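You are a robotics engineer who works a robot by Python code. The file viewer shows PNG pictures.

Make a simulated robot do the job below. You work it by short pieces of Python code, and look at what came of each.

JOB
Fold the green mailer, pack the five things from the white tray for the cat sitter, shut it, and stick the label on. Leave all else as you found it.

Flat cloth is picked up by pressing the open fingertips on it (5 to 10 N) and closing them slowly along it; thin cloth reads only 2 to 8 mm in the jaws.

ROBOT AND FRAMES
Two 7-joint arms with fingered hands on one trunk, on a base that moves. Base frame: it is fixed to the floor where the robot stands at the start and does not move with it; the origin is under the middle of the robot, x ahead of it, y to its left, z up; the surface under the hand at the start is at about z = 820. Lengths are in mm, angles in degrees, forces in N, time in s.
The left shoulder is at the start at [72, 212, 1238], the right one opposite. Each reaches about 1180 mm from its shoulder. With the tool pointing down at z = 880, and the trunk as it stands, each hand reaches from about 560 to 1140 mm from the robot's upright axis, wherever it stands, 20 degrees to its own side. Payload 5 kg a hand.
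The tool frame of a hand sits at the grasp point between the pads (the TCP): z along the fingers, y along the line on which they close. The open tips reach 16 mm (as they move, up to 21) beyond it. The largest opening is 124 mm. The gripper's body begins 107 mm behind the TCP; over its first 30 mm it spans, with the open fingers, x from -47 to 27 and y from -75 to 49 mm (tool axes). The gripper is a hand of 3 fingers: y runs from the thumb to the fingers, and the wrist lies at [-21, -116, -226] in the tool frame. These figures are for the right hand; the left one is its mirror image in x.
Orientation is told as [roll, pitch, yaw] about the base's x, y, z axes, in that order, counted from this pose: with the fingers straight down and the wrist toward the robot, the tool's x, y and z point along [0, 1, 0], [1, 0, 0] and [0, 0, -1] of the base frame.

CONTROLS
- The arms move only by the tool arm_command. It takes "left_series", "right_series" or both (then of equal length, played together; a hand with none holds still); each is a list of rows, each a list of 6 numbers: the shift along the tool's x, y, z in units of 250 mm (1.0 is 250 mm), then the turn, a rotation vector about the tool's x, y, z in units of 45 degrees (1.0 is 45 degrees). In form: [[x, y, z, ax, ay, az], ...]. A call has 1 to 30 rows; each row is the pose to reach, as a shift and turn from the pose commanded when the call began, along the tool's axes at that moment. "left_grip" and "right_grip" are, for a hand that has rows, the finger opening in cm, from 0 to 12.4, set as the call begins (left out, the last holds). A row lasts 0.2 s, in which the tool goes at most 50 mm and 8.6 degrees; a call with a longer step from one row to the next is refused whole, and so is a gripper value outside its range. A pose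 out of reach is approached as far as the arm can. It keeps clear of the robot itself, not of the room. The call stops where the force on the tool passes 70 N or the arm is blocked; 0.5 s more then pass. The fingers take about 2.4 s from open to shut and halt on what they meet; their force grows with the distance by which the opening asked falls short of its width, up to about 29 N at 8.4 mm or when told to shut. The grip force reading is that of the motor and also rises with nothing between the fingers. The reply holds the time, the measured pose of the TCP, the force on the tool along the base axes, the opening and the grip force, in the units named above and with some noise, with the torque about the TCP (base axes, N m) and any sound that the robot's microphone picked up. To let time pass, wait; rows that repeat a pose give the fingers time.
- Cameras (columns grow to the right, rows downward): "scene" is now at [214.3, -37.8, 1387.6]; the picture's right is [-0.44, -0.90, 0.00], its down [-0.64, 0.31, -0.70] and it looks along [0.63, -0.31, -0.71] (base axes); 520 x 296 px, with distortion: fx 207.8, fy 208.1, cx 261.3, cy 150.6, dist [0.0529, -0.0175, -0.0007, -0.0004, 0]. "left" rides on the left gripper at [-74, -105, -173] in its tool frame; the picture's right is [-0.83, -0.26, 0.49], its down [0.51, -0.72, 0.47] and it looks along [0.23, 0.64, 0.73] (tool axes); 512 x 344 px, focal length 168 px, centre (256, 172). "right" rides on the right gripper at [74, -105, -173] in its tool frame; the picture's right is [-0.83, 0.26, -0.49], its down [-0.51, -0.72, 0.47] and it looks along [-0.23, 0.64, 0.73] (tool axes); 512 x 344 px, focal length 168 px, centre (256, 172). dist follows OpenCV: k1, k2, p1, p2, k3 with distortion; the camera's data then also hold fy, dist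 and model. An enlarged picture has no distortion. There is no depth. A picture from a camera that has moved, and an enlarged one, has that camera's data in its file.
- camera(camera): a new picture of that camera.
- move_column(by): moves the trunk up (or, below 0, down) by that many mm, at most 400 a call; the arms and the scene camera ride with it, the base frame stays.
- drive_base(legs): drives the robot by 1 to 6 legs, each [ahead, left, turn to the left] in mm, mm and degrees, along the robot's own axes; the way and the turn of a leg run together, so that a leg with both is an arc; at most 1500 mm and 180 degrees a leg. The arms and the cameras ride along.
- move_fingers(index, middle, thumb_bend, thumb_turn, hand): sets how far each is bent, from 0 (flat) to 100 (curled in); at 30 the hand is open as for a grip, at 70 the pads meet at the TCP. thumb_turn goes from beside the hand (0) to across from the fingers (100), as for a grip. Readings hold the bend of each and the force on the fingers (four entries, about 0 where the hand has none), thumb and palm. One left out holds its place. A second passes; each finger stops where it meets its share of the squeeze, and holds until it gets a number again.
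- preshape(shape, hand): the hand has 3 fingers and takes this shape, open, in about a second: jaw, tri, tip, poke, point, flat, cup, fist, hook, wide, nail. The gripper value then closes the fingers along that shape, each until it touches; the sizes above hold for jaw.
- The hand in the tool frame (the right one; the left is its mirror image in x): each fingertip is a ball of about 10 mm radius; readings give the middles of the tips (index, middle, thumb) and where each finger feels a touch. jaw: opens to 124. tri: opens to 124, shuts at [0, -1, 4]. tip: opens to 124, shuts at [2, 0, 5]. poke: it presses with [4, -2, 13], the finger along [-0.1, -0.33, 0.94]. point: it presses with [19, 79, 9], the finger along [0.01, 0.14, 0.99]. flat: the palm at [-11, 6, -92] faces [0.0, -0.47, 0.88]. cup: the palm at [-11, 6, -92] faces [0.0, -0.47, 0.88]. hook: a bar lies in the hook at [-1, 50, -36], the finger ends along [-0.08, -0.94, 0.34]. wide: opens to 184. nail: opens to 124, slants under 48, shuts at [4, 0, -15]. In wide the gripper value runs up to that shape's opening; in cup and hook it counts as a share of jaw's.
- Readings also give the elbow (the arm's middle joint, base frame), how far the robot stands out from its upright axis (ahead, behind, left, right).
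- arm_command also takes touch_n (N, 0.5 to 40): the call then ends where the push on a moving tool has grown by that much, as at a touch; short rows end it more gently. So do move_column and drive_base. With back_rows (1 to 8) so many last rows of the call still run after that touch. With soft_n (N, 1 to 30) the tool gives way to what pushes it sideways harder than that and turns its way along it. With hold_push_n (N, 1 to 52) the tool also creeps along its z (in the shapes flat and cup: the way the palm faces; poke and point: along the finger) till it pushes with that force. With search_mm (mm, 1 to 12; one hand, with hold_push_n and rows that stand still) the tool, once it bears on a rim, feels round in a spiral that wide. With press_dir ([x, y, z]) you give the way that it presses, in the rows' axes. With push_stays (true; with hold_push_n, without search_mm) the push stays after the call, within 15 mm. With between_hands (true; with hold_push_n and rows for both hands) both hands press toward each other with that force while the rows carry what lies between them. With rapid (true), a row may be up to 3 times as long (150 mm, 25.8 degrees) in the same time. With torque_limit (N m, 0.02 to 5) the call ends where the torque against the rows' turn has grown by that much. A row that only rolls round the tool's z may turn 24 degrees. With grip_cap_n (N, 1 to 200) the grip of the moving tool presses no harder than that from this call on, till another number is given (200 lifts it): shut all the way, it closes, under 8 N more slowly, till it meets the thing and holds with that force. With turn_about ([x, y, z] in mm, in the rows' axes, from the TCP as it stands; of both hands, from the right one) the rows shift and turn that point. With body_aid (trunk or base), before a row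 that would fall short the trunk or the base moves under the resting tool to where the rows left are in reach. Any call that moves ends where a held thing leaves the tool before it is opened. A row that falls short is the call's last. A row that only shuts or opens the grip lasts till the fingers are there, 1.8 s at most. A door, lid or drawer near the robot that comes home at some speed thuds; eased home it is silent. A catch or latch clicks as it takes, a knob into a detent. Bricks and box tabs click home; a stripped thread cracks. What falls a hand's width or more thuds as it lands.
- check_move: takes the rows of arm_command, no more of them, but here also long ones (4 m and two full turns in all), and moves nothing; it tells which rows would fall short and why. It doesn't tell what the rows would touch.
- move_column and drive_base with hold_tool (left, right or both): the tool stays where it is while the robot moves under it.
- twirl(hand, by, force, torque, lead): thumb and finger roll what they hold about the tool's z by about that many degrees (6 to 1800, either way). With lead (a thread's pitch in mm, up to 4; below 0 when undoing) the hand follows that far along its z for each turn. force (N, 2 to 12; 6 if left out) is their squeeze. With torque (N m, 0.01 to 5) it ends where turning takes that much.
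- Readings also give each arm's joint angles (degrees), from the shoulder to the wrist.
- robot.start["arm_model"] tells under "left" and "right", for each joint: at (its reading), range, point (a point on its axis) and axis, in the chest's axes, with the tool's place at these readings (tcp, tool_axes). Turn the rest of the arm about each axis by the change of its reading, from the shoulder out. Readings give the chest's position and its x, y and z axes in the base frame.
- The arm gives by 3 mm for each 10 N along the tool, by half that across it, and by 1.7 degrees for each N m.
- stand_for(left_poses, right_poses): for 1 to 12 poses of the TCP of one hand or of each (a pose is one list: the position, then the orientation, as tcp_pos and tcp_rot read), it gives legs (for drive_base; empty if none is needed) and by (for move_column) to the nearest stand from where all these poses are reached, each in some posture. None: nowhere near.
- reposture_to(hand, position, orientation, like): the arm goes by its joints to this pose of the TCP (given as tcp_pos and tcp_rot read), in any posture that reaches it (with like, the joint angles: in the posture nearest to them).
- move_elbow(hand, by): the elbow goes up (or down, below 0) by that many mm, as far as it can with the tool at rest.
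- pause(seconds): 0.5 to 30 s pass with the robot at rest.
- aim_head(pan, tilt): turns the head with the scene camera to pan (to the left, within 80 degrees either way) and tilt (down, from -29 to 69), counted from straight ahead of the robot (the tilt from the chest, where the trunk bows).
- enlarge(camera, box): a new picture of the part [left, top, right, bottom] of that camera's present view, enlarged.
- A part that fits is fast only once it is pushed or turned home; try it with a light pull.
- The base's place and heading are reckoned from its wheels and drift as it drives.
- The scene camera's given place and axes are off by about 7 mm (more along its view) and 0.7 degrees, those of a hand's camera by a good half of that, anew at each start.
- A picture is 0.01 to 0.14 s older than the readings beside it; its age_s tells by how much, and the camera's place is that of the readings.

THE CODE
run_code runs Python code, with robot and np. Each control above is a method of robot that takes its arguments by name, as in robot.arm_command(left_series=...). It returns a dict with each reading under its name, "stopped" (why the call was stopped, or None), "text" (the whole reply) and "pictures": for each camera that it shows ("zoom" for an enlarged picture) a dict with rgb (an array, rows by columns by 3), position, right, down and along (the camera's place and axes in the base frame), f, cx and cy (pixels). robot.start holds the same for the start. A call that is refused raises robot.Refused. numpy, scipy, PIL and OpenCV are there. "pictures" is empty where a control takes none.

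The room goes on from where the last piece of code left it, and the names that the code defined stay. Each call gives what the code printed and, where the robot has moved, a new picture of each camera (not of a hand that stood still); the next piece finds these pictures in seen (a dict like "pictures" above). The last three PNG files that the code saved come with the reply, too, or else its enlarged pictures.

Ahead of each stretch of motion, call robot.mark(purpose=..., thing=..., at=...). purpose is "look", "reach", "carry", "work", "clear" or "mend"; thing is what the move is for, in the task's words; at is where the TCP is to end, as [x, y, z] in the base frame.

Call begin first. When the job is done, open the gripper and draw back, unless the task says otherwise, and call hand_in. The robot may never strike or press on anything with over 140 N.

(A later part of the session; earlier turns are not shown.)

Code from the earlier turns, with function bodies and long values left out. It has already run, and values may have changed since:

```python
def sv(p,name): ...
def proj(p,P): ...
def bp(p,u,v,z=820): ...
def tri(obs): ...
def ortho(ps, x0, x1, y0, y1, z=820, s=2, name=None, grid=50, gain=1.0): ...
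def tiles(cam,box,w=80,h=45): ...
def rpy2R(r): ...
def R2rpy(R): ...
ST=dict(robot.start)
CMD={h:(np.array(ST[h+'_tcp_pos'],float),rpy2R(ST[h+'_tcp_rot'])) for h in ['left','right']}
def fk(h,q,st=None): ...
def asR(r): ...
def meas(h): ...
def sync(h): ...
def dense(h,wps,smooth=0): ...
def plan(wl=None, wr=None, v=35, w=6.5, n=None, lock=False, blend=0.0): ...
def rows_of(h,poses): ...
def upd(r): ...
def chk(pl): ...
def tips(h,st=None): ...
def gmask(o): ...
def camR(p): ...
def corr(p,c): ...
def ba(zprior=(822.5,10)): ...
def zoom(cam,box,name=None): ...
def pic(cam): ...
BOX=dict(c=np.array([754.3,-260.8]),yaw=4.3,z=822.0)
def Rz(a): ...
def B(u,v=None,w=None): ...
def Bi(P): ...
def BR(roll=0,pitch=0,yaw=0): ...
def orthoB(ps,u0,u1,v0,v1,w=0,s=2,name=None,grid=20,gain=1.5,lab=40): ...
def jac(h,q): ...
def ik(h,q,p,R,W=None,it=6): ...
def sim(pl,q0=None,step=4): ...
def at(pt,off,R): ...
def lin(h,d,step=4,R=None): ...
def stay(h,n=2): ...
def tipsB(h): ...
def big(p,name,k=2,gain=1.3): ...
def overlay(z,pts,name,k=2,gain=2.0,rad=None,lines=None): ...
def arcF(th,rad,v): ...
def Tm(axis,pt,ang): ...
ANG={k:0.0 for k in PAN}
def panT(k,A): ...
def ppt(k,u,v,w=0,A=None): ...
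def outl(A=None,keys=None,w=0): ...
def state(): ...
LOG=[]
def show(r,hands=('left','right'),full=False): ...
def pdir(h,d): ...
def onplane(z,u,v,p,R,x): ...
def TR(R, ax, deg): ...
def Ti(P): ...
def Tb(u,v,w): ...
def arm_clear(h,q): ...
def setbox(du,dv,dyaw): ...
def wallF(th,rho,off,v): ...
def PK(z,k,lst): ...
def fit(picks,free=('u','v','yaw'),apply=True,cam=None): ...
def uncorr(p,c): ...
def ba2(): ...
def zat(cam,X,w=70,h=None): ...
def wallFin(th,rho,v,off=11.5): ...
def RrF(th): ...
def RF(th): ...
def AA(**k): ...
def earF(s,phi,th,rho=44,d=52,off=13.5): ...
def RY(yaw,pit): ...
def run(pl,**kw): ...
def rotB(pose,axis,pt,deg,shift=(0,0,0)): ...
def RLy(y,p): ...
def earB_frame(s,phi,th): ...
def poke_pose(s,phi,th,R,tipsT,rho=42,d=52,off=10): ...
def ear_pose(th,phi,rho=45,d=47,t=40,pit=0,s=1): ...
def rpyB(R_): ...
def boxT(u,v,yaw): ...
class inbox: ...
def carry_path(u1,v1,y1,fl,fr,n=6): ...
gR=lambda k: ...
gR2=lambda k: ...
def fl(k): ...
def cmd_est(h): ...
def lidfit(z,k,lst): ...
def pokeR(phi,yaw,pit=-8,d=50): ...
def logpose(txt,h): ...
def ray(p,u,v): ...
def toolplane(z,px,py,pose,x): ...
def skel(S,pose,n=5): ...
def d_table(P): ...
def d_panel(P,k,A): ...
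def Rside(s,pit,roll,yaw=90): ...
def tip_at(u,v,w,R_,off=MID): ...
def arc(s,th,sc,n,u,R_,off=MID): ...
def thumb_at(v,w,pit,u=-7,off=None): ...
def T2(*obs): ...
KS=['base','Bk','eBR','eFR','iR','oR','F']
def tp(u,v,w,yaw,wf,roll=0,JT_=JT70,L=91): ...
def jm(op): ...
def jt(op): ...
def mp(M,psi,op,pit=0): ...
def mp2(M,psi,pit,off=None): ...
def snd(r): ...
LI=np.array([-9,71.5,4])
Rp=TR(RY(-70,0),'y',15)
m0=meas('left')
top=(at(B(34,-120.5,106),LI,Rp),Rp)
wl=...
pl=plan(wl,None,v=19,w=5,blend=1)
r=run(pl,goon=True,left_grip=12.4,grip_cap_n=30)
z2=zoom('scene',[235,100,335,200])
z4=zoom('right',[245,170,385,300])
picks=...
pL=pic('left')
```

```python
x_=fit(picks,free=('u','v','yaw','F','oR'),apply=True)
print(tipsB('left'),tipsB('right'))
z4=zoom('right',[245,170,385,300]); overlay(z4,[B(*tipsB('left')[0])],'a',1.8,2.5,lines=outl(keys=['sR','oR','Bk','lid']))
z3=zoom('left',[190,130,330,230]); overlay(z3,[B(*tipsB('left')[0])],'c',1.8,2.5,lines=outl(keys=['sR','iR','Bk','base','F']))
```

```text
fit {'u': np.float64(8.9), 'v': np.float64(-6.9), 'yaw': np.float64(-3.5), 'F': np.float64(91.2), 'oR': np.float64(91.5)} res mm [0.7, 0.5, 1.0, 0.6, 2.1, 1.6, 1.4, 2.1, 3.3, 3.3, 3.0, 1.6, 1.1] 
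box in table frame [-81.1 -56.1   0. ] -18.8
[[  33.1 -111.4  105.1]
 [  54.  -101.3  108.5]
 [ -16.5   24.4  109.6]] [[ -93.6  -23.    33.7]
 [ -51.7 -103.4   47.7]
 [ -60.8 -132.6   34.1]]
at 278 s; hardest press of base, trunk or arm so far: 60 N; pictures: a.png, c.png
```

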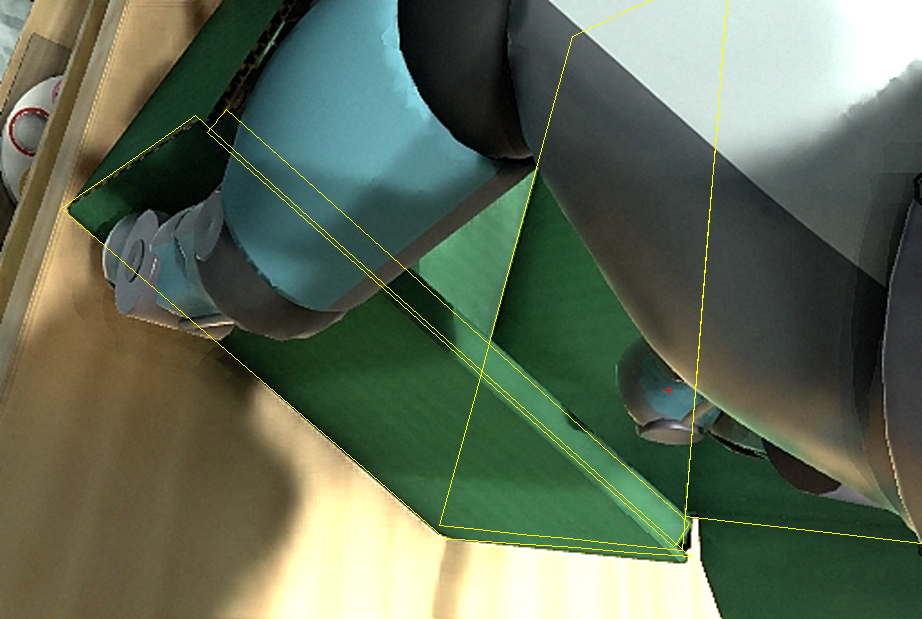

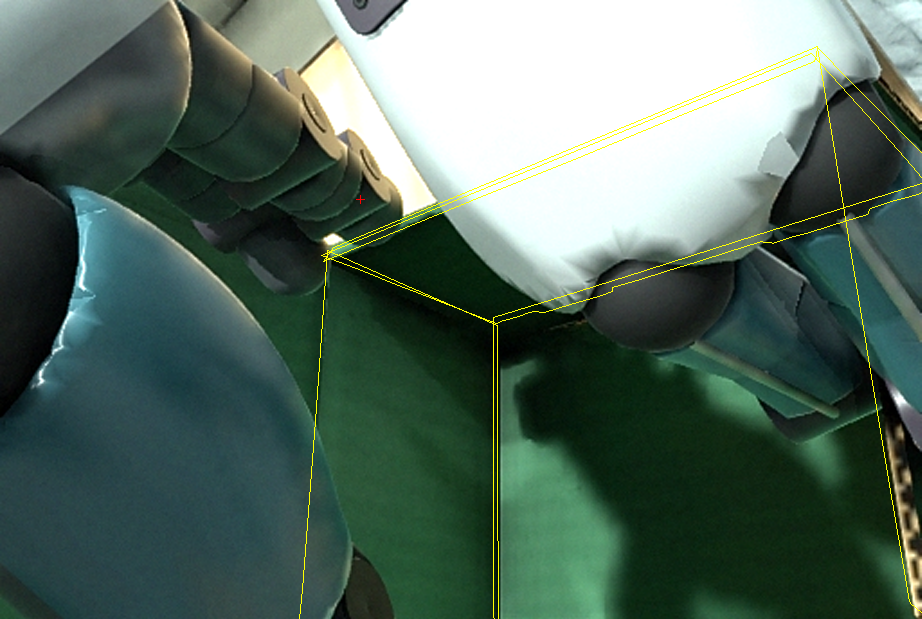

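```python
sync('left'); i0=tipsB('left')[0]
d=np.array([30,-119.5,100])-i0
p1=CMD['left'][0]+Rz(BOX['yaw'])@d; R1=CMD['left'][1]
pl={'left':[(0.5*(CMD['left'][0]+p1)+np.array([0,0,1.5]),R1),(p1,R1)]+[(p1-np.array([0,0,k]),R1) for k in np.arange(3,25,3)]}
robot.mark(purpose='work',thing='press the top of the right inner wall till its tabs click',at=[float(x) for x in p1-[0,0,8]])
r=run(pl,touch_n=22); print(tipsB('left'),snd(r)); state()
z4=zoom('right',[245,170,385,300]); overlay(z4,[B(*tipsB('left')[0])],'a',1.8,2.5,lines=outl(keys=['oR','Bk','lid']))
z3=zoom('left',[230,140,330,210]); big(z3,'c',1.8,3.5)
```

```text
!! off left 8.6 1.9
L B [7.2, -52.2, 89.7] r [14.3, -1.5, -67.2] F [-0.6, -1.3, 15.4] w 117.5 gf 0.0 ff [15.4, 0.8, 0.0, 0.0, 0.0, 0.0]
  > left_touch: [[-7.9, 70.1, 9.4], [9.5, 75.1, 15.0], -]
  > right_touch: [-, [-8.7, -14.0, -3.0], [0.0, -20.9, 2.3]]
[[  29.7 -122.3   86.8]
 [  49.7 -111.1   90.2]
 [ -19.7   15.1   85.7]] []
left B [  7.2 -52.2  89.7] rot [ 14.3  -1.5 -67.2] F [-0.6, -1.3, 15.4] T [-1.15, -0.09, -0.01] ff [15.4, 0.8, 0.0, 0.0, 0.0, 0.0] tips [[-7.4, 73.3, 3.1], [15.5, 70.8, 5.3], [0.7, -72.5, 2.3]] q [85.6, 35.1, -64.8, 111.3, 68.1, -63.1, -22.4]
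right B [ -67.4 -103.4   35.7] rot [  0.4   3.2 103.7] F [2.0, 1.0, 4.4] T [-0.11, 0.0, 0.05] ff [0.0, 6.8, 0.0, 0.0, 5.2, 0.1] tips [[6.7, 83.9, -2.4], [-14.1, -5.5, -10.7], [0.9, -29.0, 3.9]] q [64.2, 39.9, -43.3, 116.6, 74.5, -81.4, -29.1]
at 282 s; hardest press of base, trunk or arm so far: 60 N; pictures: scene, left, a.png, c.png
```

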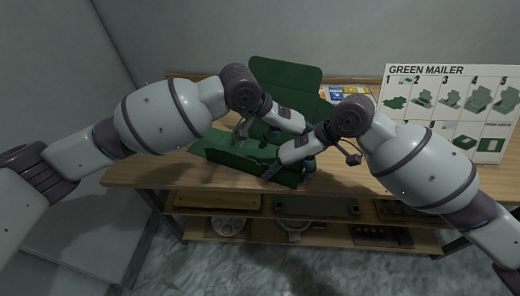

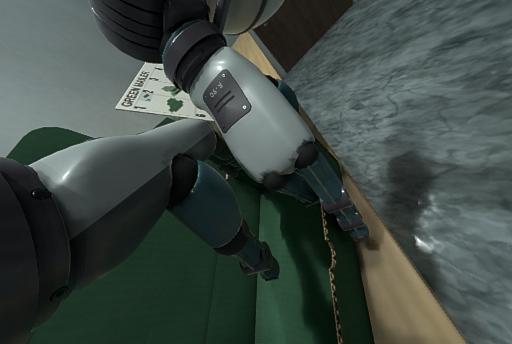

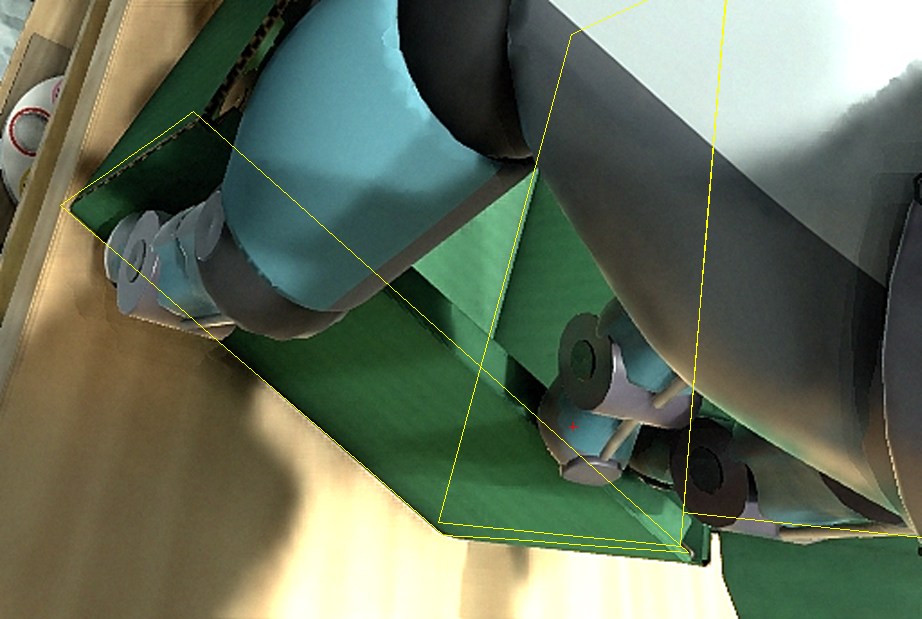

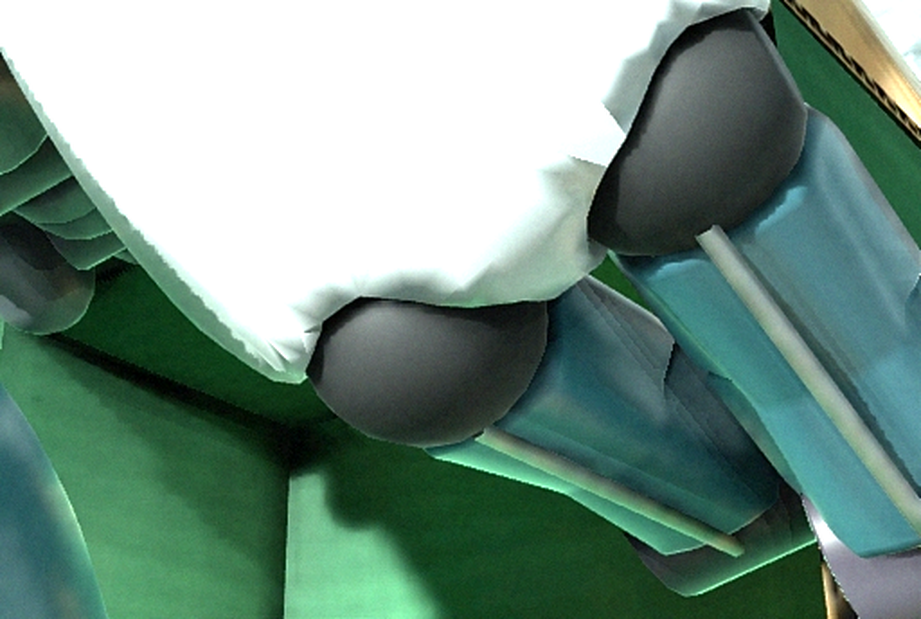

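```python
print(r['text'][-700:]); print([k for k in r.keys()])
print([ (i,[l for l in t.split('\n') if 'sound' in l.lower() or 'click' in l.lower() or 'micro' in l.lower()]) for i,t in enumerate(LOG) if 'sound' in t.lower() or 'click' in t.lower()])
z4=zoom('right',[245,195,295,235]); big(z4,'a',1.8,3.5)
z5=zoom('right',[320,255,370,295]); big(z5,'b',1.8,2.5)
z2=zoom('scene',[275,160,315,195]); big(z2,'c',2,3.0)
```

```text
inger forces: [0.0, 6.8, 0.0, 0.0, 5.2, 0.1]
right_fingertips: [[6.7, 83.9, -2.4], [-14.1, -5.5, -10.7], [0.9, -29.0, 3.9]]
right_touch: [-, [-8.7, -14.0, -3.0], [0.0, -20.9, 2.3]]
right_joint angles: [64.2, 39.9, -43.3, 116.6, 74.5, -81.4, -29.1]
right_elbow: [363.4, -851.3, 951.7]
left joints allow a turn about the tool's z of: [140.0, -100.0]
trunk travel left (down, up): [-434.0, 130.0]
robot x, y, heading: [6.4, -377.4, 3.9]
stands out: [701.0, 260.0, 549.0, 592.0]
chest position: [58.1, -370.9, 1249.1]
chest axes: [[0.8885, 0.0626, -0.4545], [-0.0705, 0.9975, -0.0003], [0.4534, 0.0324, 0.8907]]
head pan, tilt: [4.1, 48.0]
hardest press of base, trunk or arm so far: 60 N
stops so far: 1
['stopped', 'text', 'time_s', 'left_tcp_pos', 'left_tcp_rot', 'left_wrist_force', 'left_ft_torque', 'left_grip_width', 'left_grip_force', 'left_shape', 'left_bend', 'left_finger forces', 'left_fingertips', 'left_touch', 'left_joint angles', 'left_elbow', 'right_tcp_pos', 'right_tcp_rot', 'right_wrist_force', 'right_ft_torque', 'right_grip_width', 'right_grip_force', 'right_shape', 'right_bend', 'right_finger forces', 'right_fingertips', 'right_touch', 'right_joint angles', 'right_elbow', "left joints allow a turn about the tool's z of", 'trunk travel left (down, up)', 'robot x, y, heading', 'stands out', 'chest position', 'chest axes', 'head pan, tilt', 'hardest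 press of base, trunk or arm so far', 'stops so far', 'pictures']
[]
at 285 s; hardest press of base, trunk or arm so far: 60 N; pictures: a.png, b.png, c.png
```

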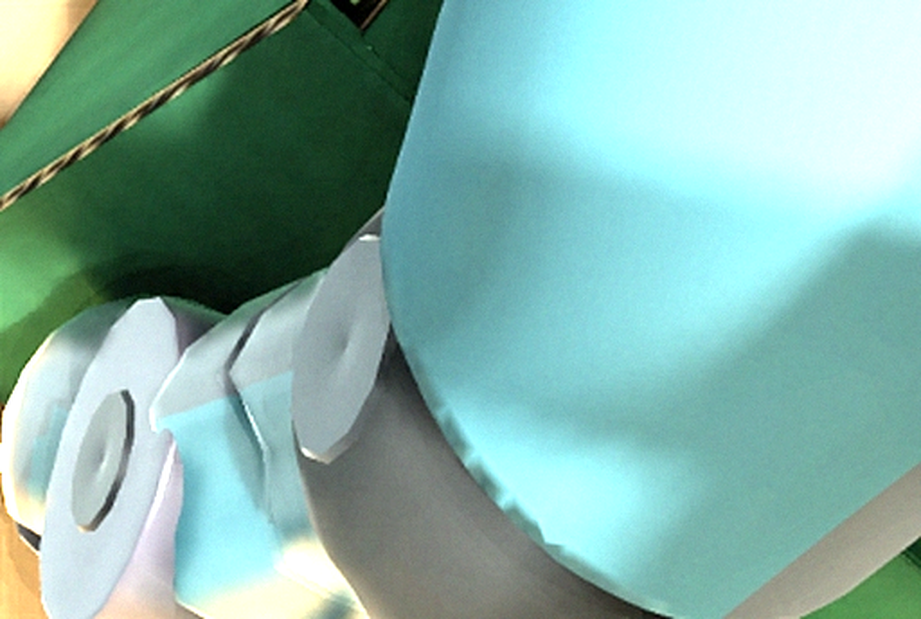

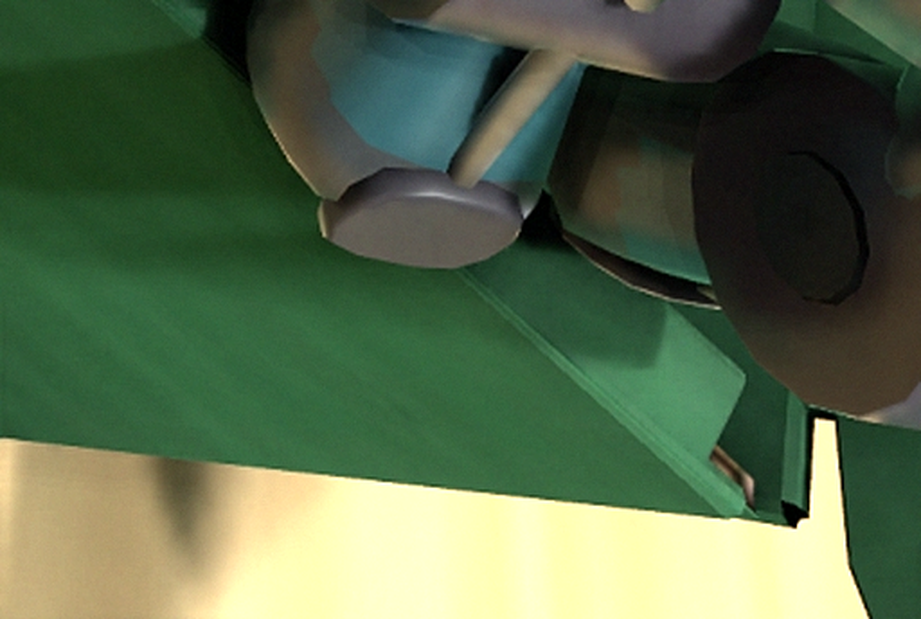

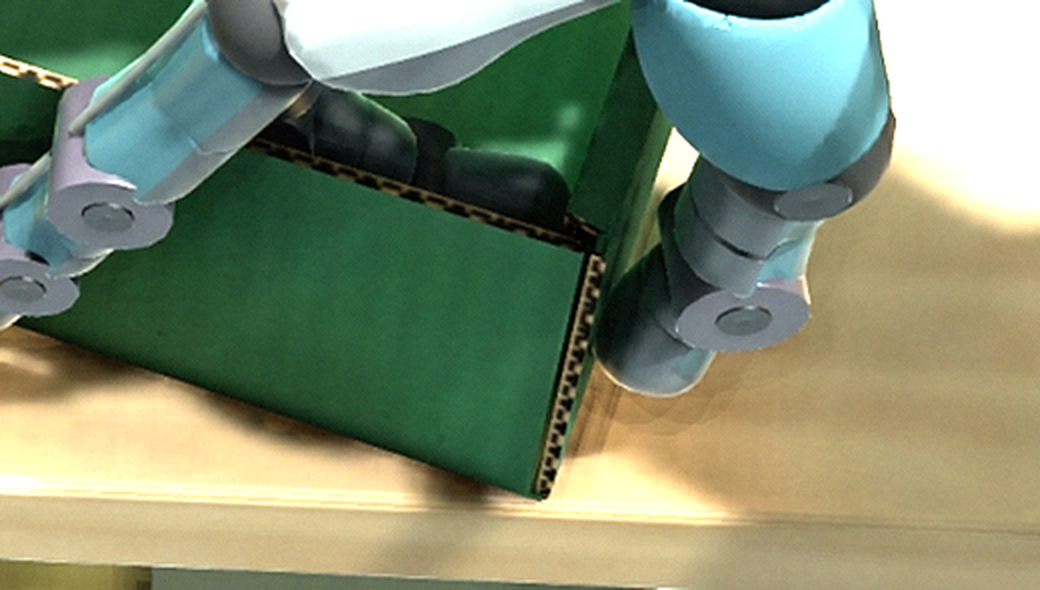

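```python
robot.mark(purpose='work',thing='press the right inner wall out against the ears',at=[float(x) for x in CMD['right'][0]])
r=robot.move_fingers(middle=95,thumb_bend=68,hand='right'); upd(r); show(r,('right','left')); print(ST['right_bend'],tipsB('right'),tipsB('left')[0],snd(r))
print([k for k in r.keys() if not k.startswith('left') and not k.startswith('right')])
z5=zoom('right',[320,255,370,295]); big(z5,'b',1.8,2.5)
z3=zoom('left',[245,165,325,215]); big(z3,'c',1.8,4.5)
```

```text
R B [-65.8, -103.7, 34.0] r [0.5, 3.2, 103.8] F [0.1, -0.7, 2.7] w 100.8 gf 10.3 ff [0.2, 10.3, 0.0, 0.1, 10.5, 0.0]
L B [7.0, -52.2, 88.4] r [14.2, -1.6, -67.0] F [-0.9, 0.2, 14.4] w 117.8 gf 0.1 ff [13.5, 0.1, 0.1, 0.1, 0.0, 0.0]
  > left_touch: [[-8.9, 71.6, 8.4], -, -]
  > right_touch: [-, [-8.0, -14.4, -4.2], [-1.9, -20.8, 4.3]]
[21.0, 77.0, 42.0, 100.0] [[ -93.1  -21.9   32.5]
 [ -51.4 -106.4   46. ]
 [ -59.8 -132.    30.6]] [  29.6 -124.4   87.1] []
['stopped', 'text', 'time_s', 'trunk travel left (down, up)', 'robot x, y, heading', 'stands out', 'chest position', 'chest axes', 'head pan, tilt', 'hardest press of base, trunk or arm so far', 'stops so far', 'pictures']
at 288 s; hardest press of base, trunk or arm so far: 60 N; pictures: scene, b.png, c.png
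```

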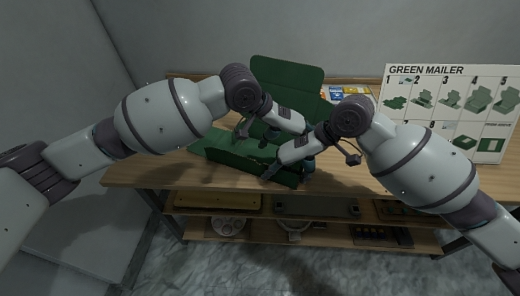

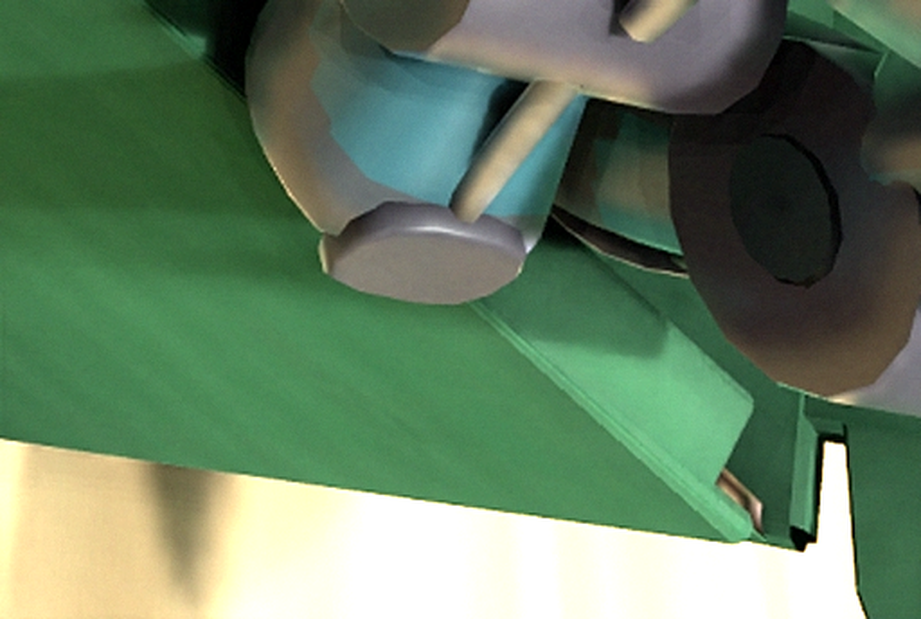

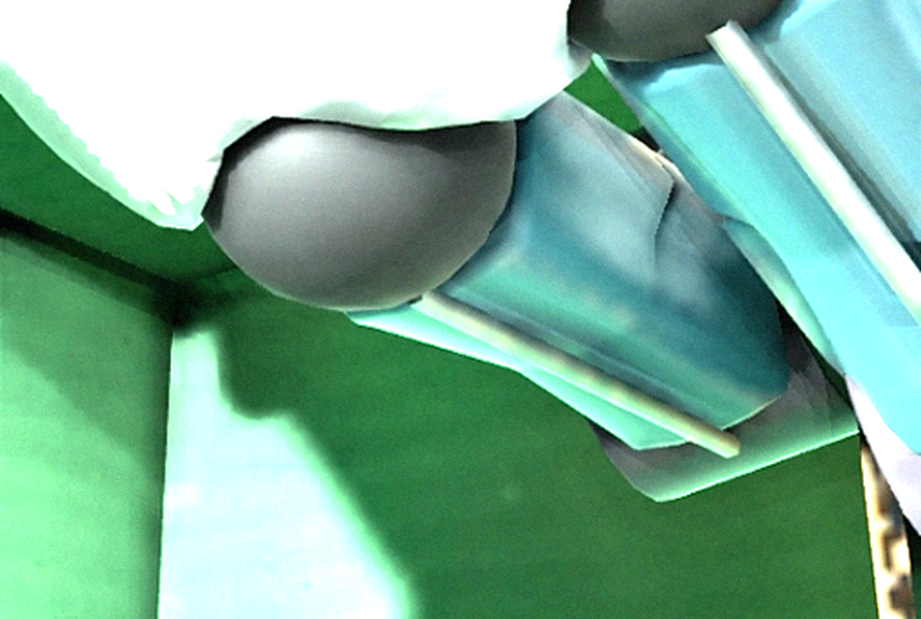

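```python
m0=meas('left'); Rc=Rp
CMD['left']=(m0[0]+np.array([0,0,-8.5]),Rc)
LIa=np.array(ST['left_fingertips'][0]); LIa=np.array([-7.7,72.2,3.0])
def lp(v,w,u=24): return (at(B(u,v,w),LIa,Rc),Rc)
print(Bi(CMD['left'][0]+Rc@LIa))
pl={'left':[lp(-122,89,28),lp(-119,95,26),lp(-115,94)]}
r=run(pl,quiet=True,goon=True); print(tipsB('left')[0],ST['left_wrist_force'])
e=np.array([24,-115.0,0])-tipsB('left')[0]; e[2]=0; print(e)
p1=CMD['left'][0]+Rz(BOX['yaw'])@e; R1=CMD['left'][1]
pl={'left':[(p1+Rz(BOX['yaw'])@np.array([0,0.12*k,-k]),R1) for k in np.arange(3,28,3)]}
r=run(pl,touch_n=26); print(tipsB('left'),snd(r)); print([k for k in r.keys() if not k.startswith('left') and not k.startswith('right')]); state()
z5=zoom('right',[305,240,375,295]); big(z5,'b',1.8,2.5)
z3=zoom('left',[245,165,325,215]); big(z3,'c',1.8,4.5)
```

```text
[  29.63577841 -121.08051978   75.00931587]
[  24.  -111.4   93.5] [-0.3, 0.5, 0.0]
[ 0.  -3.6  0. ]
!! off left 13.8 3.6
L B [1.3, -47.0, 86.4] r [14.0, -3.1, -67.5] F [-2.8, 1.3, 20.7] w 117.6 gf 0.2 ff [25.1, 0.0, 0.0, 0.0, 0.0, 0.0]
  > left_touch: [[-13.1, 86.3, 6.0], -, -]
  > right_touch: [-, [-8.3, -15.9, -7.4], [-1.1, -22.2, 4.3]]
[[  24.6 -122.1   87.8]
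 [  43.5 -106.1   88.8]
 [ -26.3   20.5   81.2]] []
['stopped', 'text', 'time_s', 'trunk travel left (down, up)', 'robot x, y, heading', 'stands out', 'chest position', 'chest axes', 'head pan, tilt', 'hardest press of base, trunk or arm so far', 'stops so far', 'pictures']
left B [  1.3 -47.   86.4] rot [ 14.   -3.1 -67.5] F [-2.8, 1.3, 20.7] T [-1.86, 0.02, -0.26] ff [25.1, 0.0, 0.0, 0.0, 0.0, 0.0] tips [[-7.7, 78.3, 1.0], [15.5, 70.8, 5.3], [0.0, -73.1, 1.3]] q [84.7, 36.5, -64.8, 111.9, 69.2, -61.1, -23.5]
right B [ -65.8 -105.2   33.4] rot [  0.4   3.1 103.9] F [2.4, -2.3, 2.5] T [-0.06, 0.01, 0.11] ff [0.0, 10.2, 0.0, 0.0, 11.8, 0.0] tips [[6.7, 86.5, -3.4], [-13.6, -9.5, -14.7], [0.5, -29.6, 6.2]] q [64.1, 40.0, -43.3, 116.4, 74.5, -81.2, -29.4]
at 295 s; hardest press of base, trunk or arm so far: 60 N; pictures: scene, left, b.png, c.png
```

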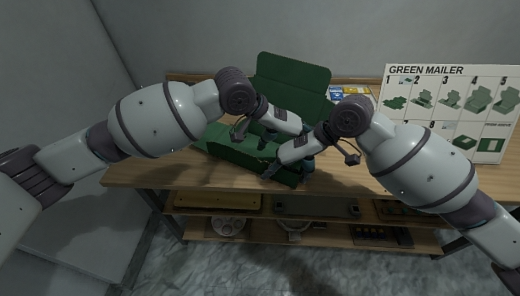

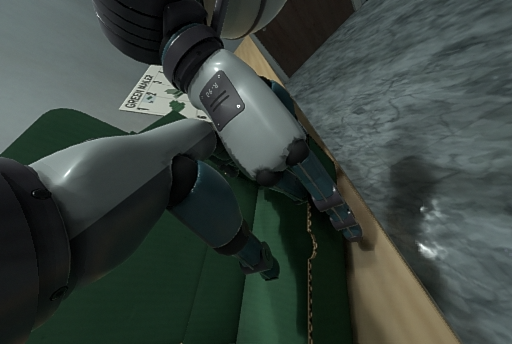

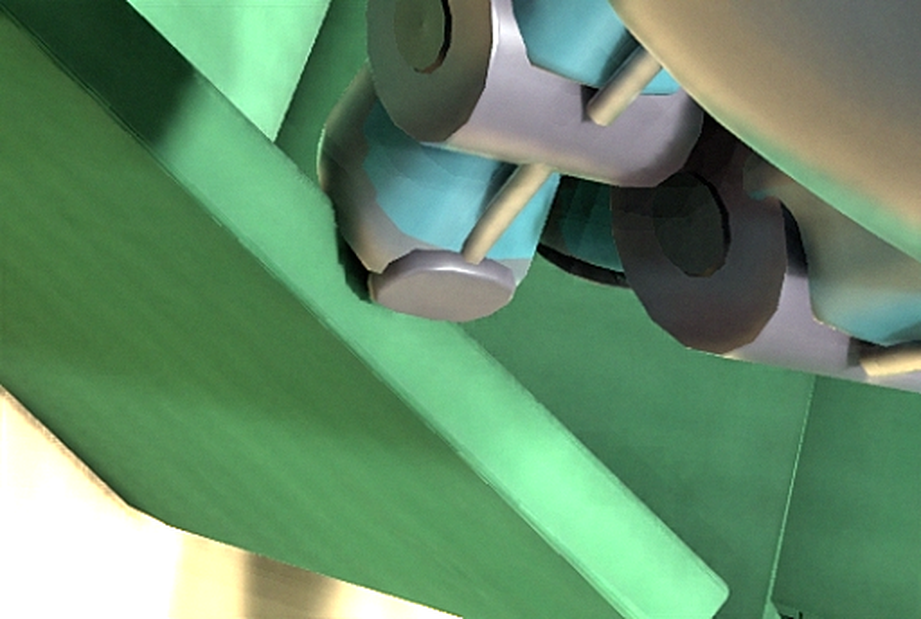

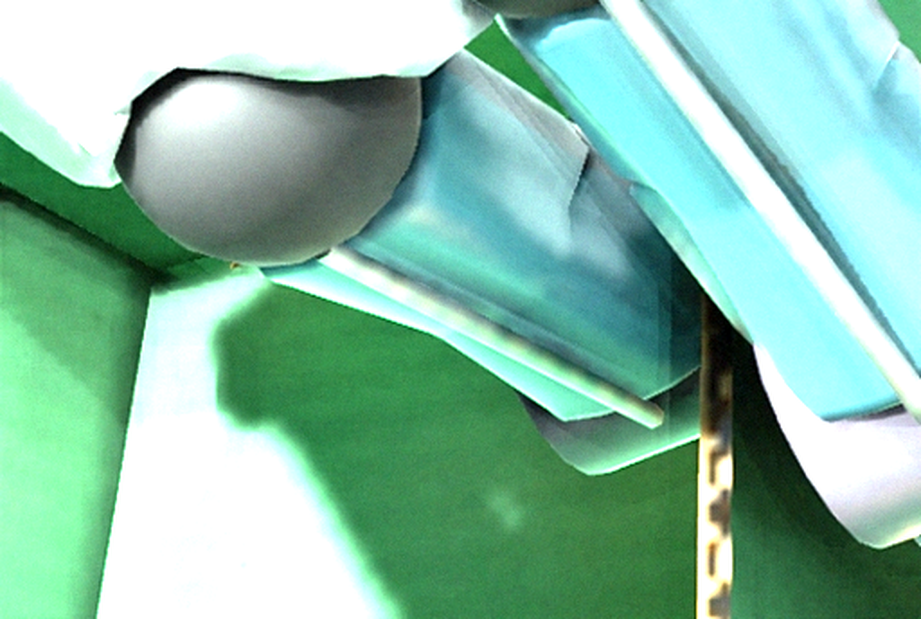

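```python
z2=zoom('scene',[185,100,335,205]); big(z2,'b',2.2,2.0)
z4=zoom('right',[215,170,385,310]); big(z4,'a',1.9,2.5)
z3=zoom('left',[225,140,375,344]); big(z3,'c',2,3.0)
```

```text
at 298 s; hardest press of base, trunk or arm so far: 60 N; pictures: b.png, a.png, c.png
```

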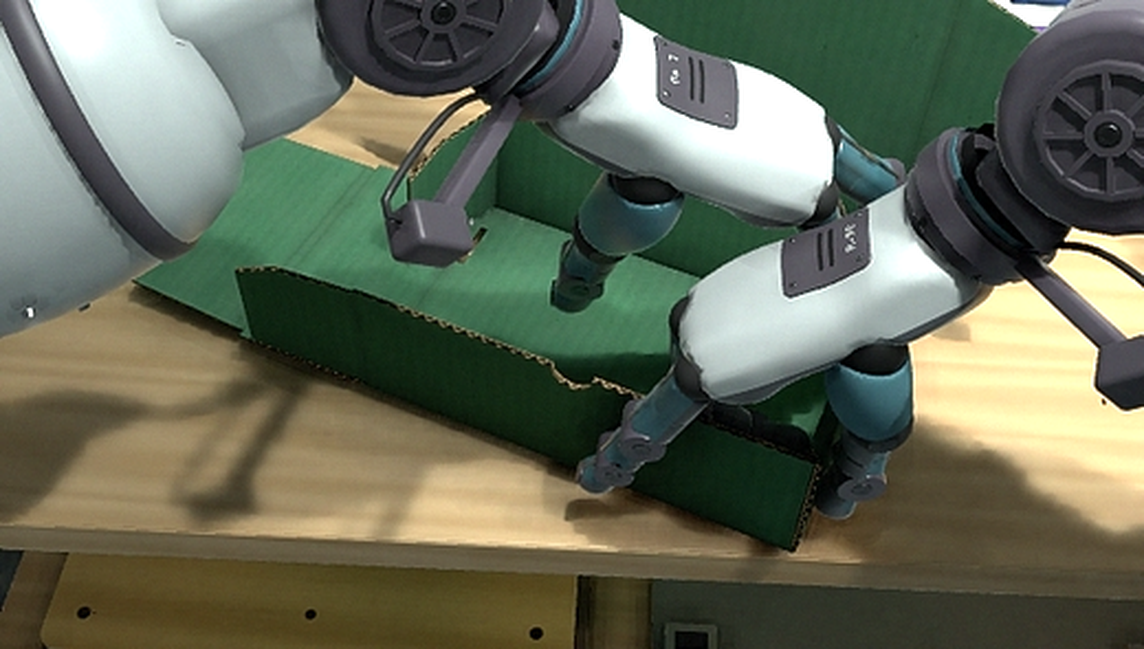

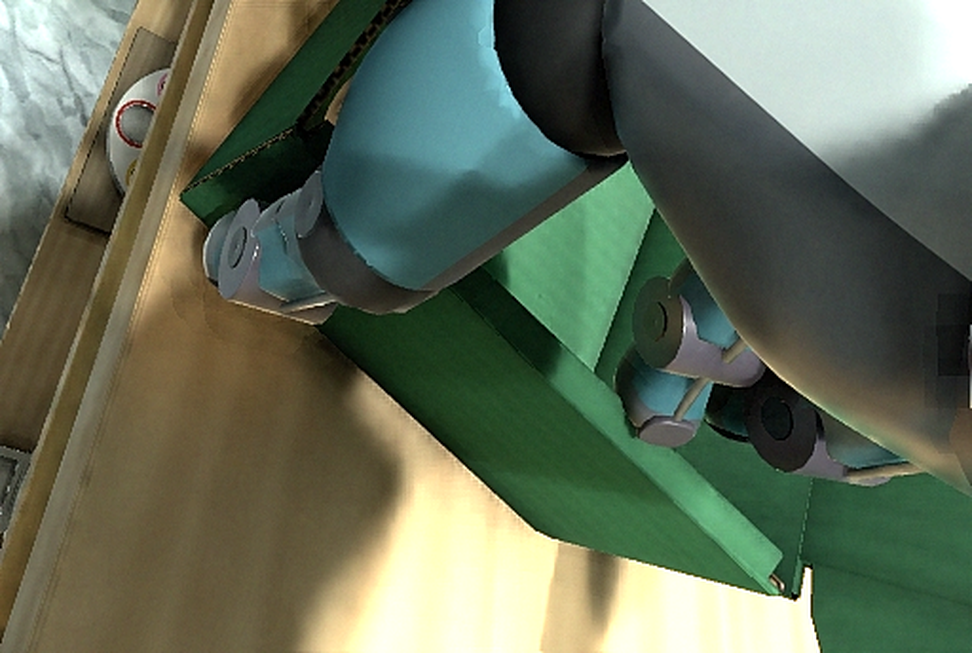

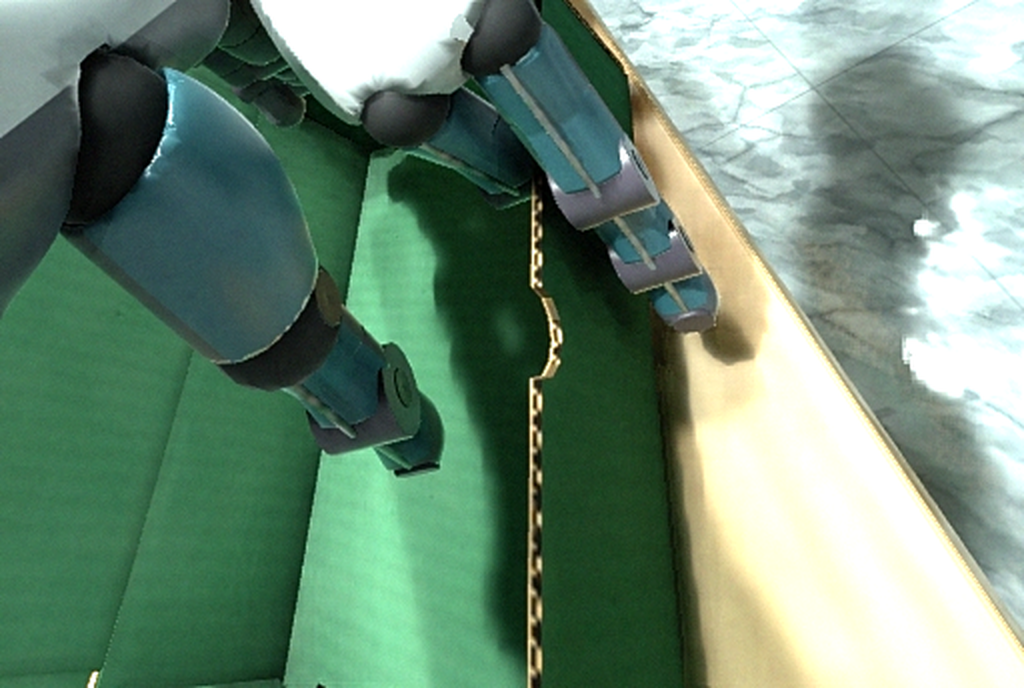

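```python
picks=PK(z2,2.2,[(486,229,'base',56,117.5),(494,205,'base',77,121),(134,284,'iL',-72,286.5),(240,331,'oL',-79,203),(236,270,'eFL',-137.5,193.5),(552,362,'F',-155.5,10.8),(596,379,'F',-155.5,-10.8),(794,548,'base',-79,-125),(813,462,'F',-155.5,-121)])+PK(z4,1.9,[(182,198,'base',-79,-125),(535,529,'base',79,-125),(776,594,'oR',79,-203),(782,558,'sR',74.5,-209.5),(797,596,'Bk',155.5,-121),(300,127,'oR',-79,-203)])+PK(z3,2,[(371,152,'base',76,-117),(285,678,'base',76,121),(535,285,'F',-155.5,-10.8),(535,380,'F',-155.5,10.8)])
x_=fit(picks,free=('u','v','yaw','F','oR','Bk'),apply=True)
ANG['sR']=75; ANG['iR']=180-ANG['oR']-75+90
overlay(z4,[],'a',1.9,2.5,lines=outl(keys=['sR','oR','Bk','F','base'])); overlay(z3,[],'c',2,3.0,lines=outl(keys=['iR','Bk','F','base'])); overlay(z2,[],'b',2.2,2.0,lines=outl())
print(tipsB('left'),tipsB('right'))
```

```text
fit {'u': np.float64(7.3), 'v': np.float64(-1.6), 'yaw': np.float64(-2.9), 'F': np.float64(91.6), 'oR': np.float64(86.2), 'Bk': np.float64(81.1)} res mm [4.5, 5.5, 4.0, 7.9, 4.4, 1.9, 4.1, 1.9, 5.8, 0.9, 6.5, 3.8, 2.9, 5.2, 1.0, 0.2, 16.5, 9.6, 7.5] 
box in table frame [-74.7 -60.    0. ] -21.71
[[  23.4 -119.5   87.8]
 [  41.4 -102.5   88.8]
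 [ -34.7   20.4   81.2]] [[ -99.1  -26.2   32.2]
 [ -52.1 -111.5   48.5]
 [ -59.6 -135.9   28.8]]
at 298 s; hardest press of base, trunk or arm so far: 60 N; pictures: a.png, c.png, b.png
```

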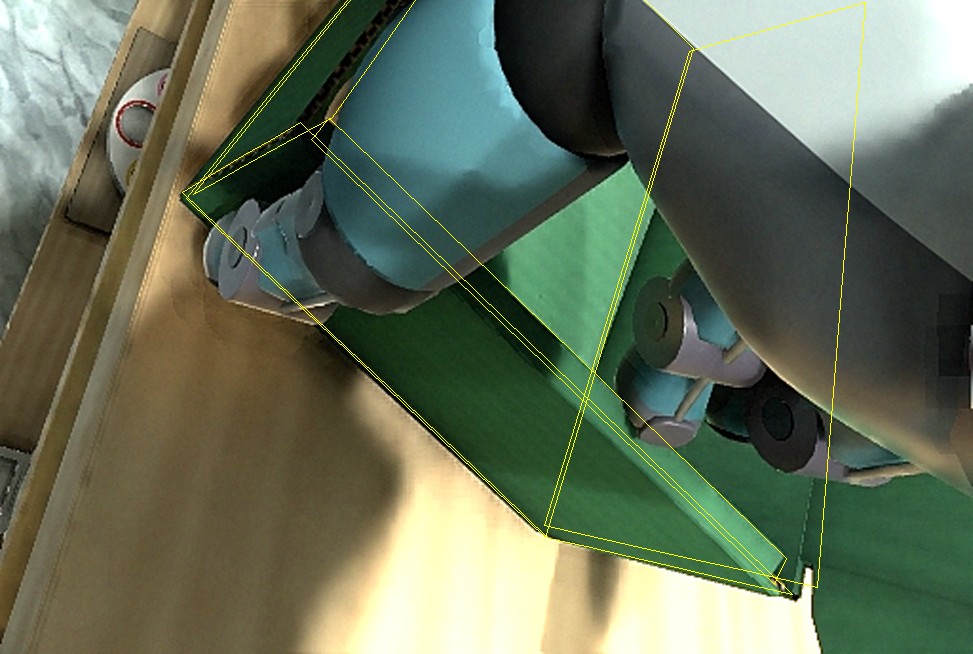

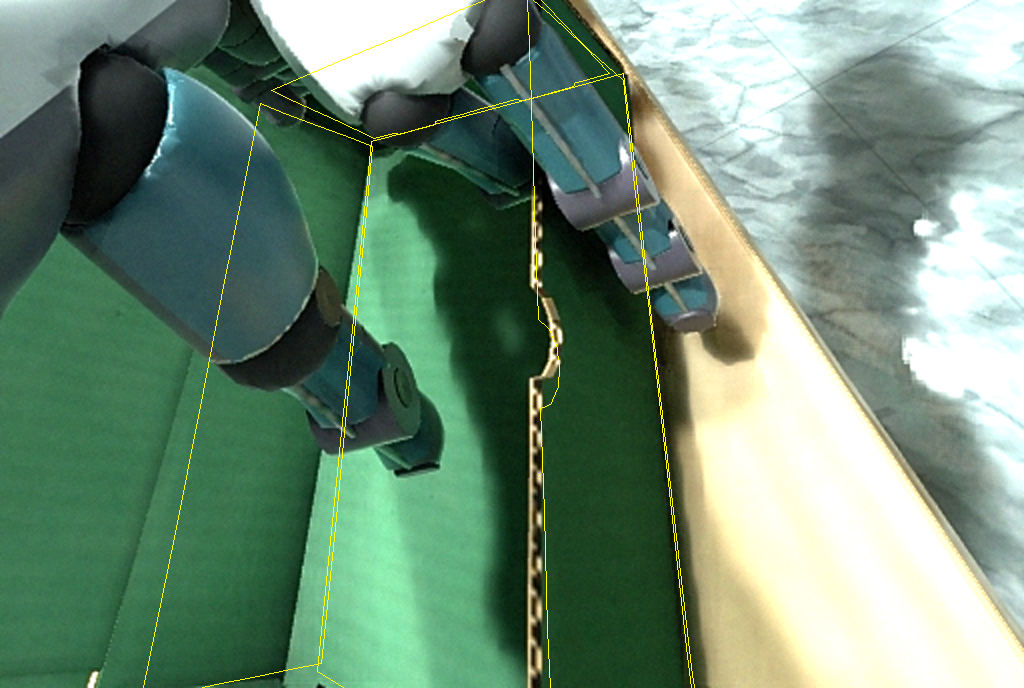

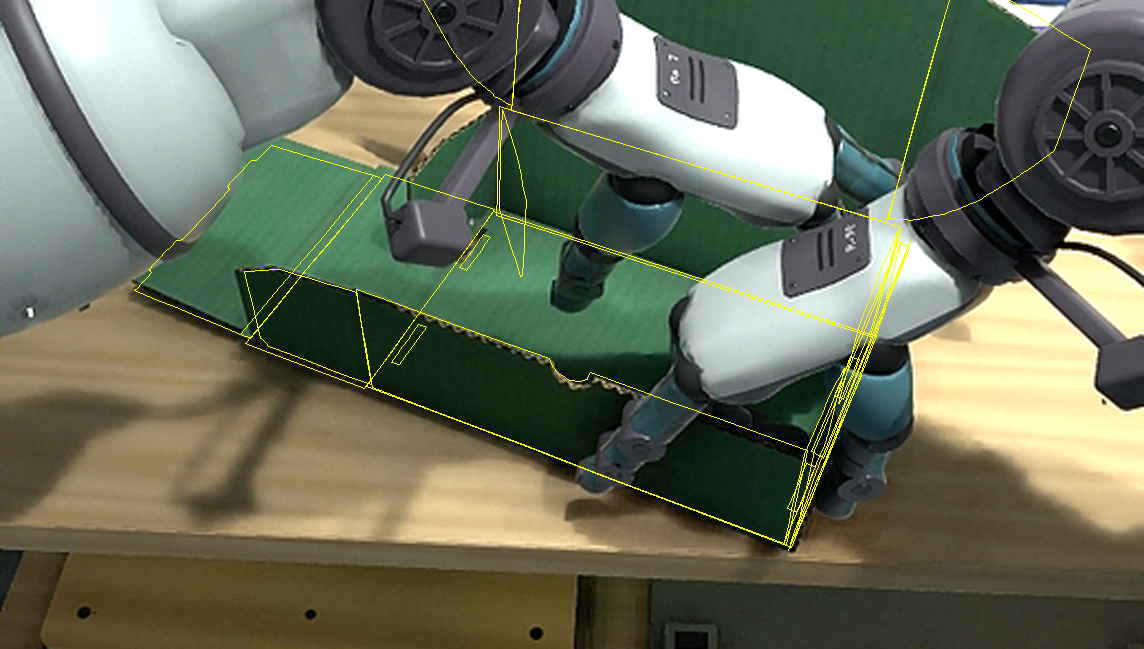

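```python
ANG['sR']=70; ANG['iR']=110
x_=fit(picks,free=('u','v','w','yaw','roll','pitch','F','oR','Bk'),apply=False); print(x_.round(1))
x_=fit(picks,free=('u','v','w','yaw','roll','F','oR','Bk','sR'),apply=False); print(x_.round(1))
```

```text
fit {'u': np.float64(-1.7), 'v': np.float64(-0.7), 'w': np.float64(4.7), 'yaw': np.float64(0.7), 'roll': np.float64(2.7), 'pitch': np.float64(0.8), 'F': np.float64(88.0), 'oR': np.float64(88.9), 'Bk': np.float64(83.6)} res mm [1.2, 0.4, 7.8, 0.7, 3.7, 1.2, 0.7, 2.5, 1.4, 2.0, 4.8, 2.3, 0.1, 1.2, 0.5, 2.0, 10.3, 4.2, 3.7] 
[-1.7 -0.7  4.7  0.7  2.7  0.8 -3.6  2.7  2.5]
fit {'u': np.float64(-1.3), 'v': np.float64(-0.5), 'w': np.float64(4.1), 'yaw': np.float64(0.6), 'roll': np.float64(2.6), 'F': np.float64(89.3), 'oR': np.float64(88.7), 'Bk': np.float64(83.5), 'sR': np.float64(70.6)} res mm [1.3, 0.5, 6.9, 1.4, 3.5, 1.4, 0.6, 2.9, 1.2, 2.2, 5.5, 2.5, 0.3, 1.8, 1.3, 1.3, 9.7, 4.7, 3.7] 
[-1.3 -0.5  4.1  0.6  2.6 -2.3  2.5  2.3  0.6]
at 298 s; hardest press of base, trunk or arm so far: 60 N; pictures: none, as the robot has not moved
```

```python
z3=zoom('left',[245,172,275,194]); big(z3,'c',1.8,5.0)
z5=zoom('right',[335,275,375,305]); big(z5,'b',1.8,2.5)
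z6=zoom('scene',[283,168,308,192]); big(z6,'a',2,3.5)
```

```text
at 302 s; hardest press of base, trunk or arm so far: 60 N; pictures: c.png, b.png, a.png
```

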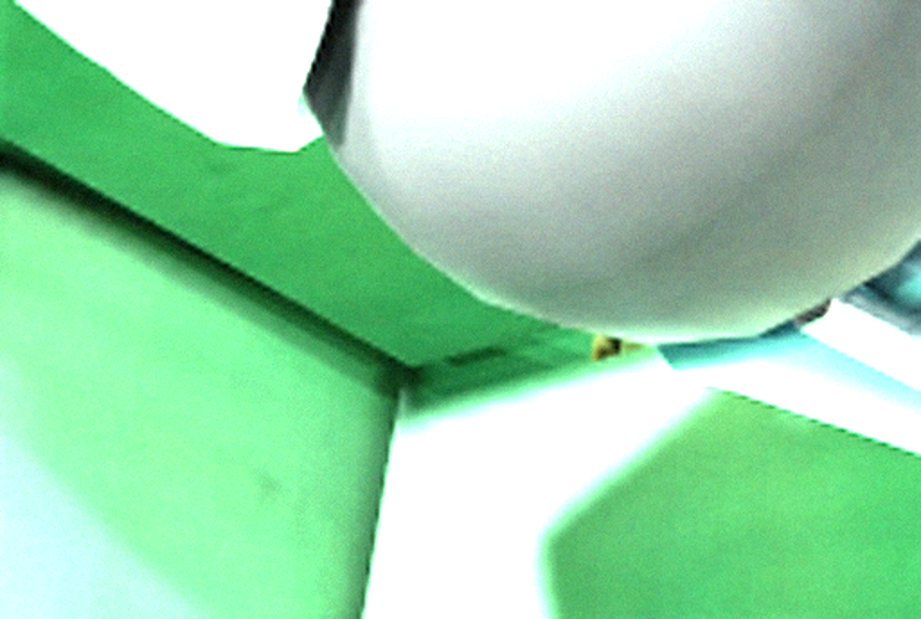

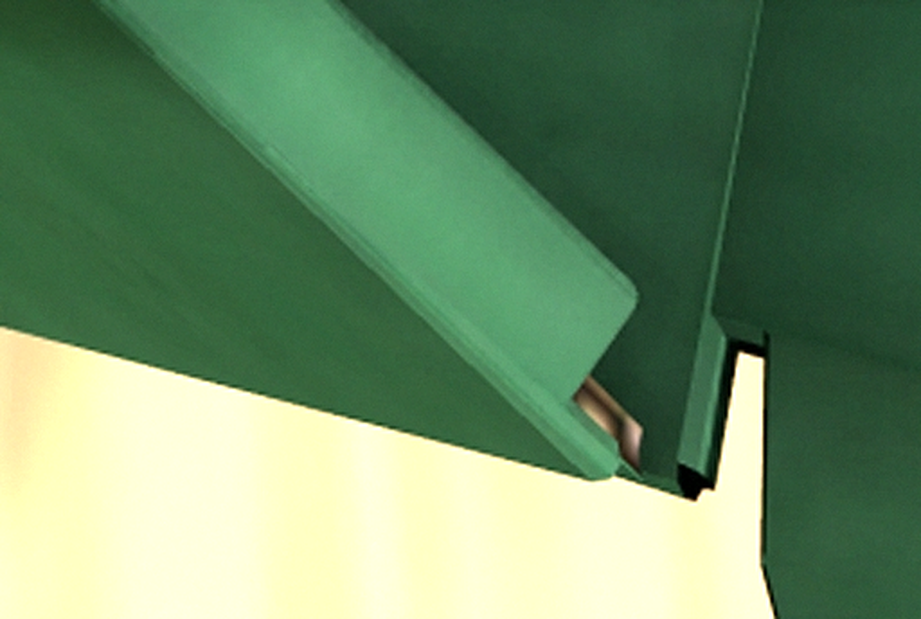

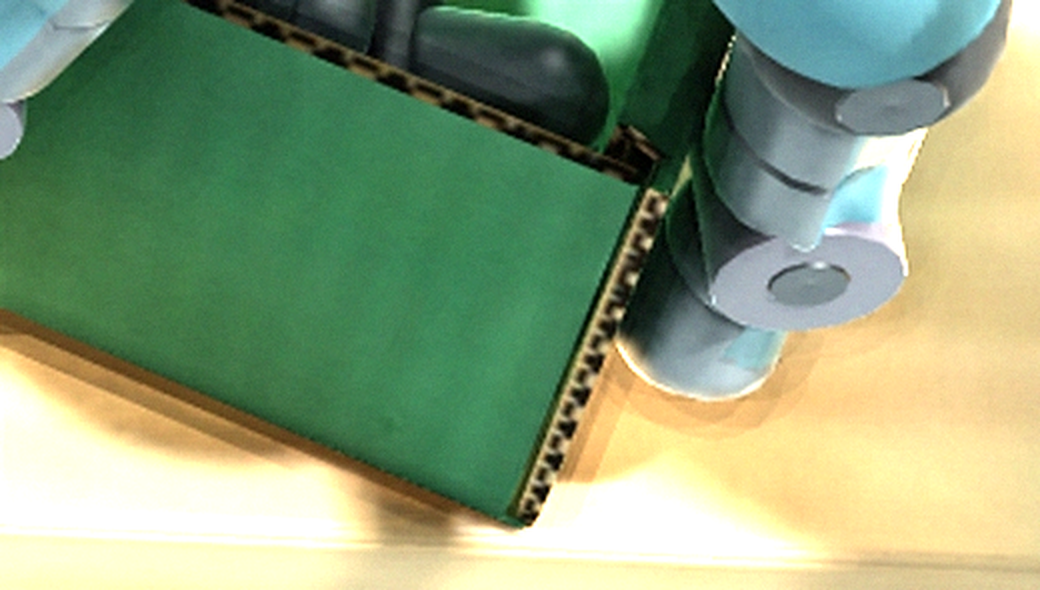

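```python
m0=meas('left'); CMD['left']=(m0[0]+np.array([0,0,-12.5]),Rc)
upL=(CMD['left'][0]+Rz(BOX['yaw'])@np.array([0,-3,24.]),Rc)
sync('right'); dnR=(CMD['right'][0]+np.array([0,0,-10.]),CMD['right'][1])
pl=plan([upL],[dnR],n=5)
robot.mark(purpose='mend',thing='lighter, lower hold on the right inner wall; left finger off the fold',at=[float(x) for x in dnR[0]])
r=run(pl,goon=True,hold=1,grip_cap_n=4.5); state(); print(snd(r),ST['right_bend'])
z2=zoom('scene',[185,100,335,205]); big(z2,'b',2.2,2.0)
z4=zoom('right',[215,170,385,310]); big(z4,'a',1.9,2.5)
z3=zoom('left',[225,140,375,344]); big(z3,'c',2,3.0)
```

```text
L B [-2.4, -46.8, 97.4] r [14.2, 0.5, -64.0] F [-0.6, -0.6, 0.3] w 116.4 gf 0.0 ff [0.1, 0.1, 0.1, 0.0, 0.1, 0.1]
R B [-69.0, -104.4, 27.1] r [0.4, 3.6, 106.4] F [-0.9, 0.3, 11.1] w 102.6 gf 10.1 ff [0.1, 11.2, 0.0, 0.1, 9.4, 0.0]
  > right_touch: [-, [-7.8, -18.8, -9.9], [0.0, -23.9, 4.8]]
left B [ -2.4 -46.8  97.4] rot [ 14.2   0.5 -64. ] F [-0.6, -0.6, 0.3] T [-0.01, 0.03, -0.01] ff [0.1, 0.1, 0.1, 0.0, 0.1, 0.1] tips [[-8.8, 67.2, 5.2], [15.5, 70.8, 5.3], [0.2, -71.8, 1.7]] q [87.1, 35.3, -65.4, 112.2, 68.2, -65.4, -21.1]
right B [ -69.  -104.4   27.1] rot [  0.4   3.6 106.4] F [-0.9, 0.3, 11.1] T [-0.34, -0.03, 0.09] ff [0.1, 11.2, 0.0, 0.1, 9.4, 0.0] tips [[6.7, 86.5, -3.4], [-13.7, -8.9, -17.0], [2.0, -30.9, 6.6]] q [64.0, 39.7, -43.9, 116.4, 73.4, -81.1, -28.9]
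[] [21.0, 79.0, 41.0, 99.0]
at 306 s; hardest press of base, trunk or arm so far: 60 N; pictures: scene, right, left, b.png, a.png, c.png
```

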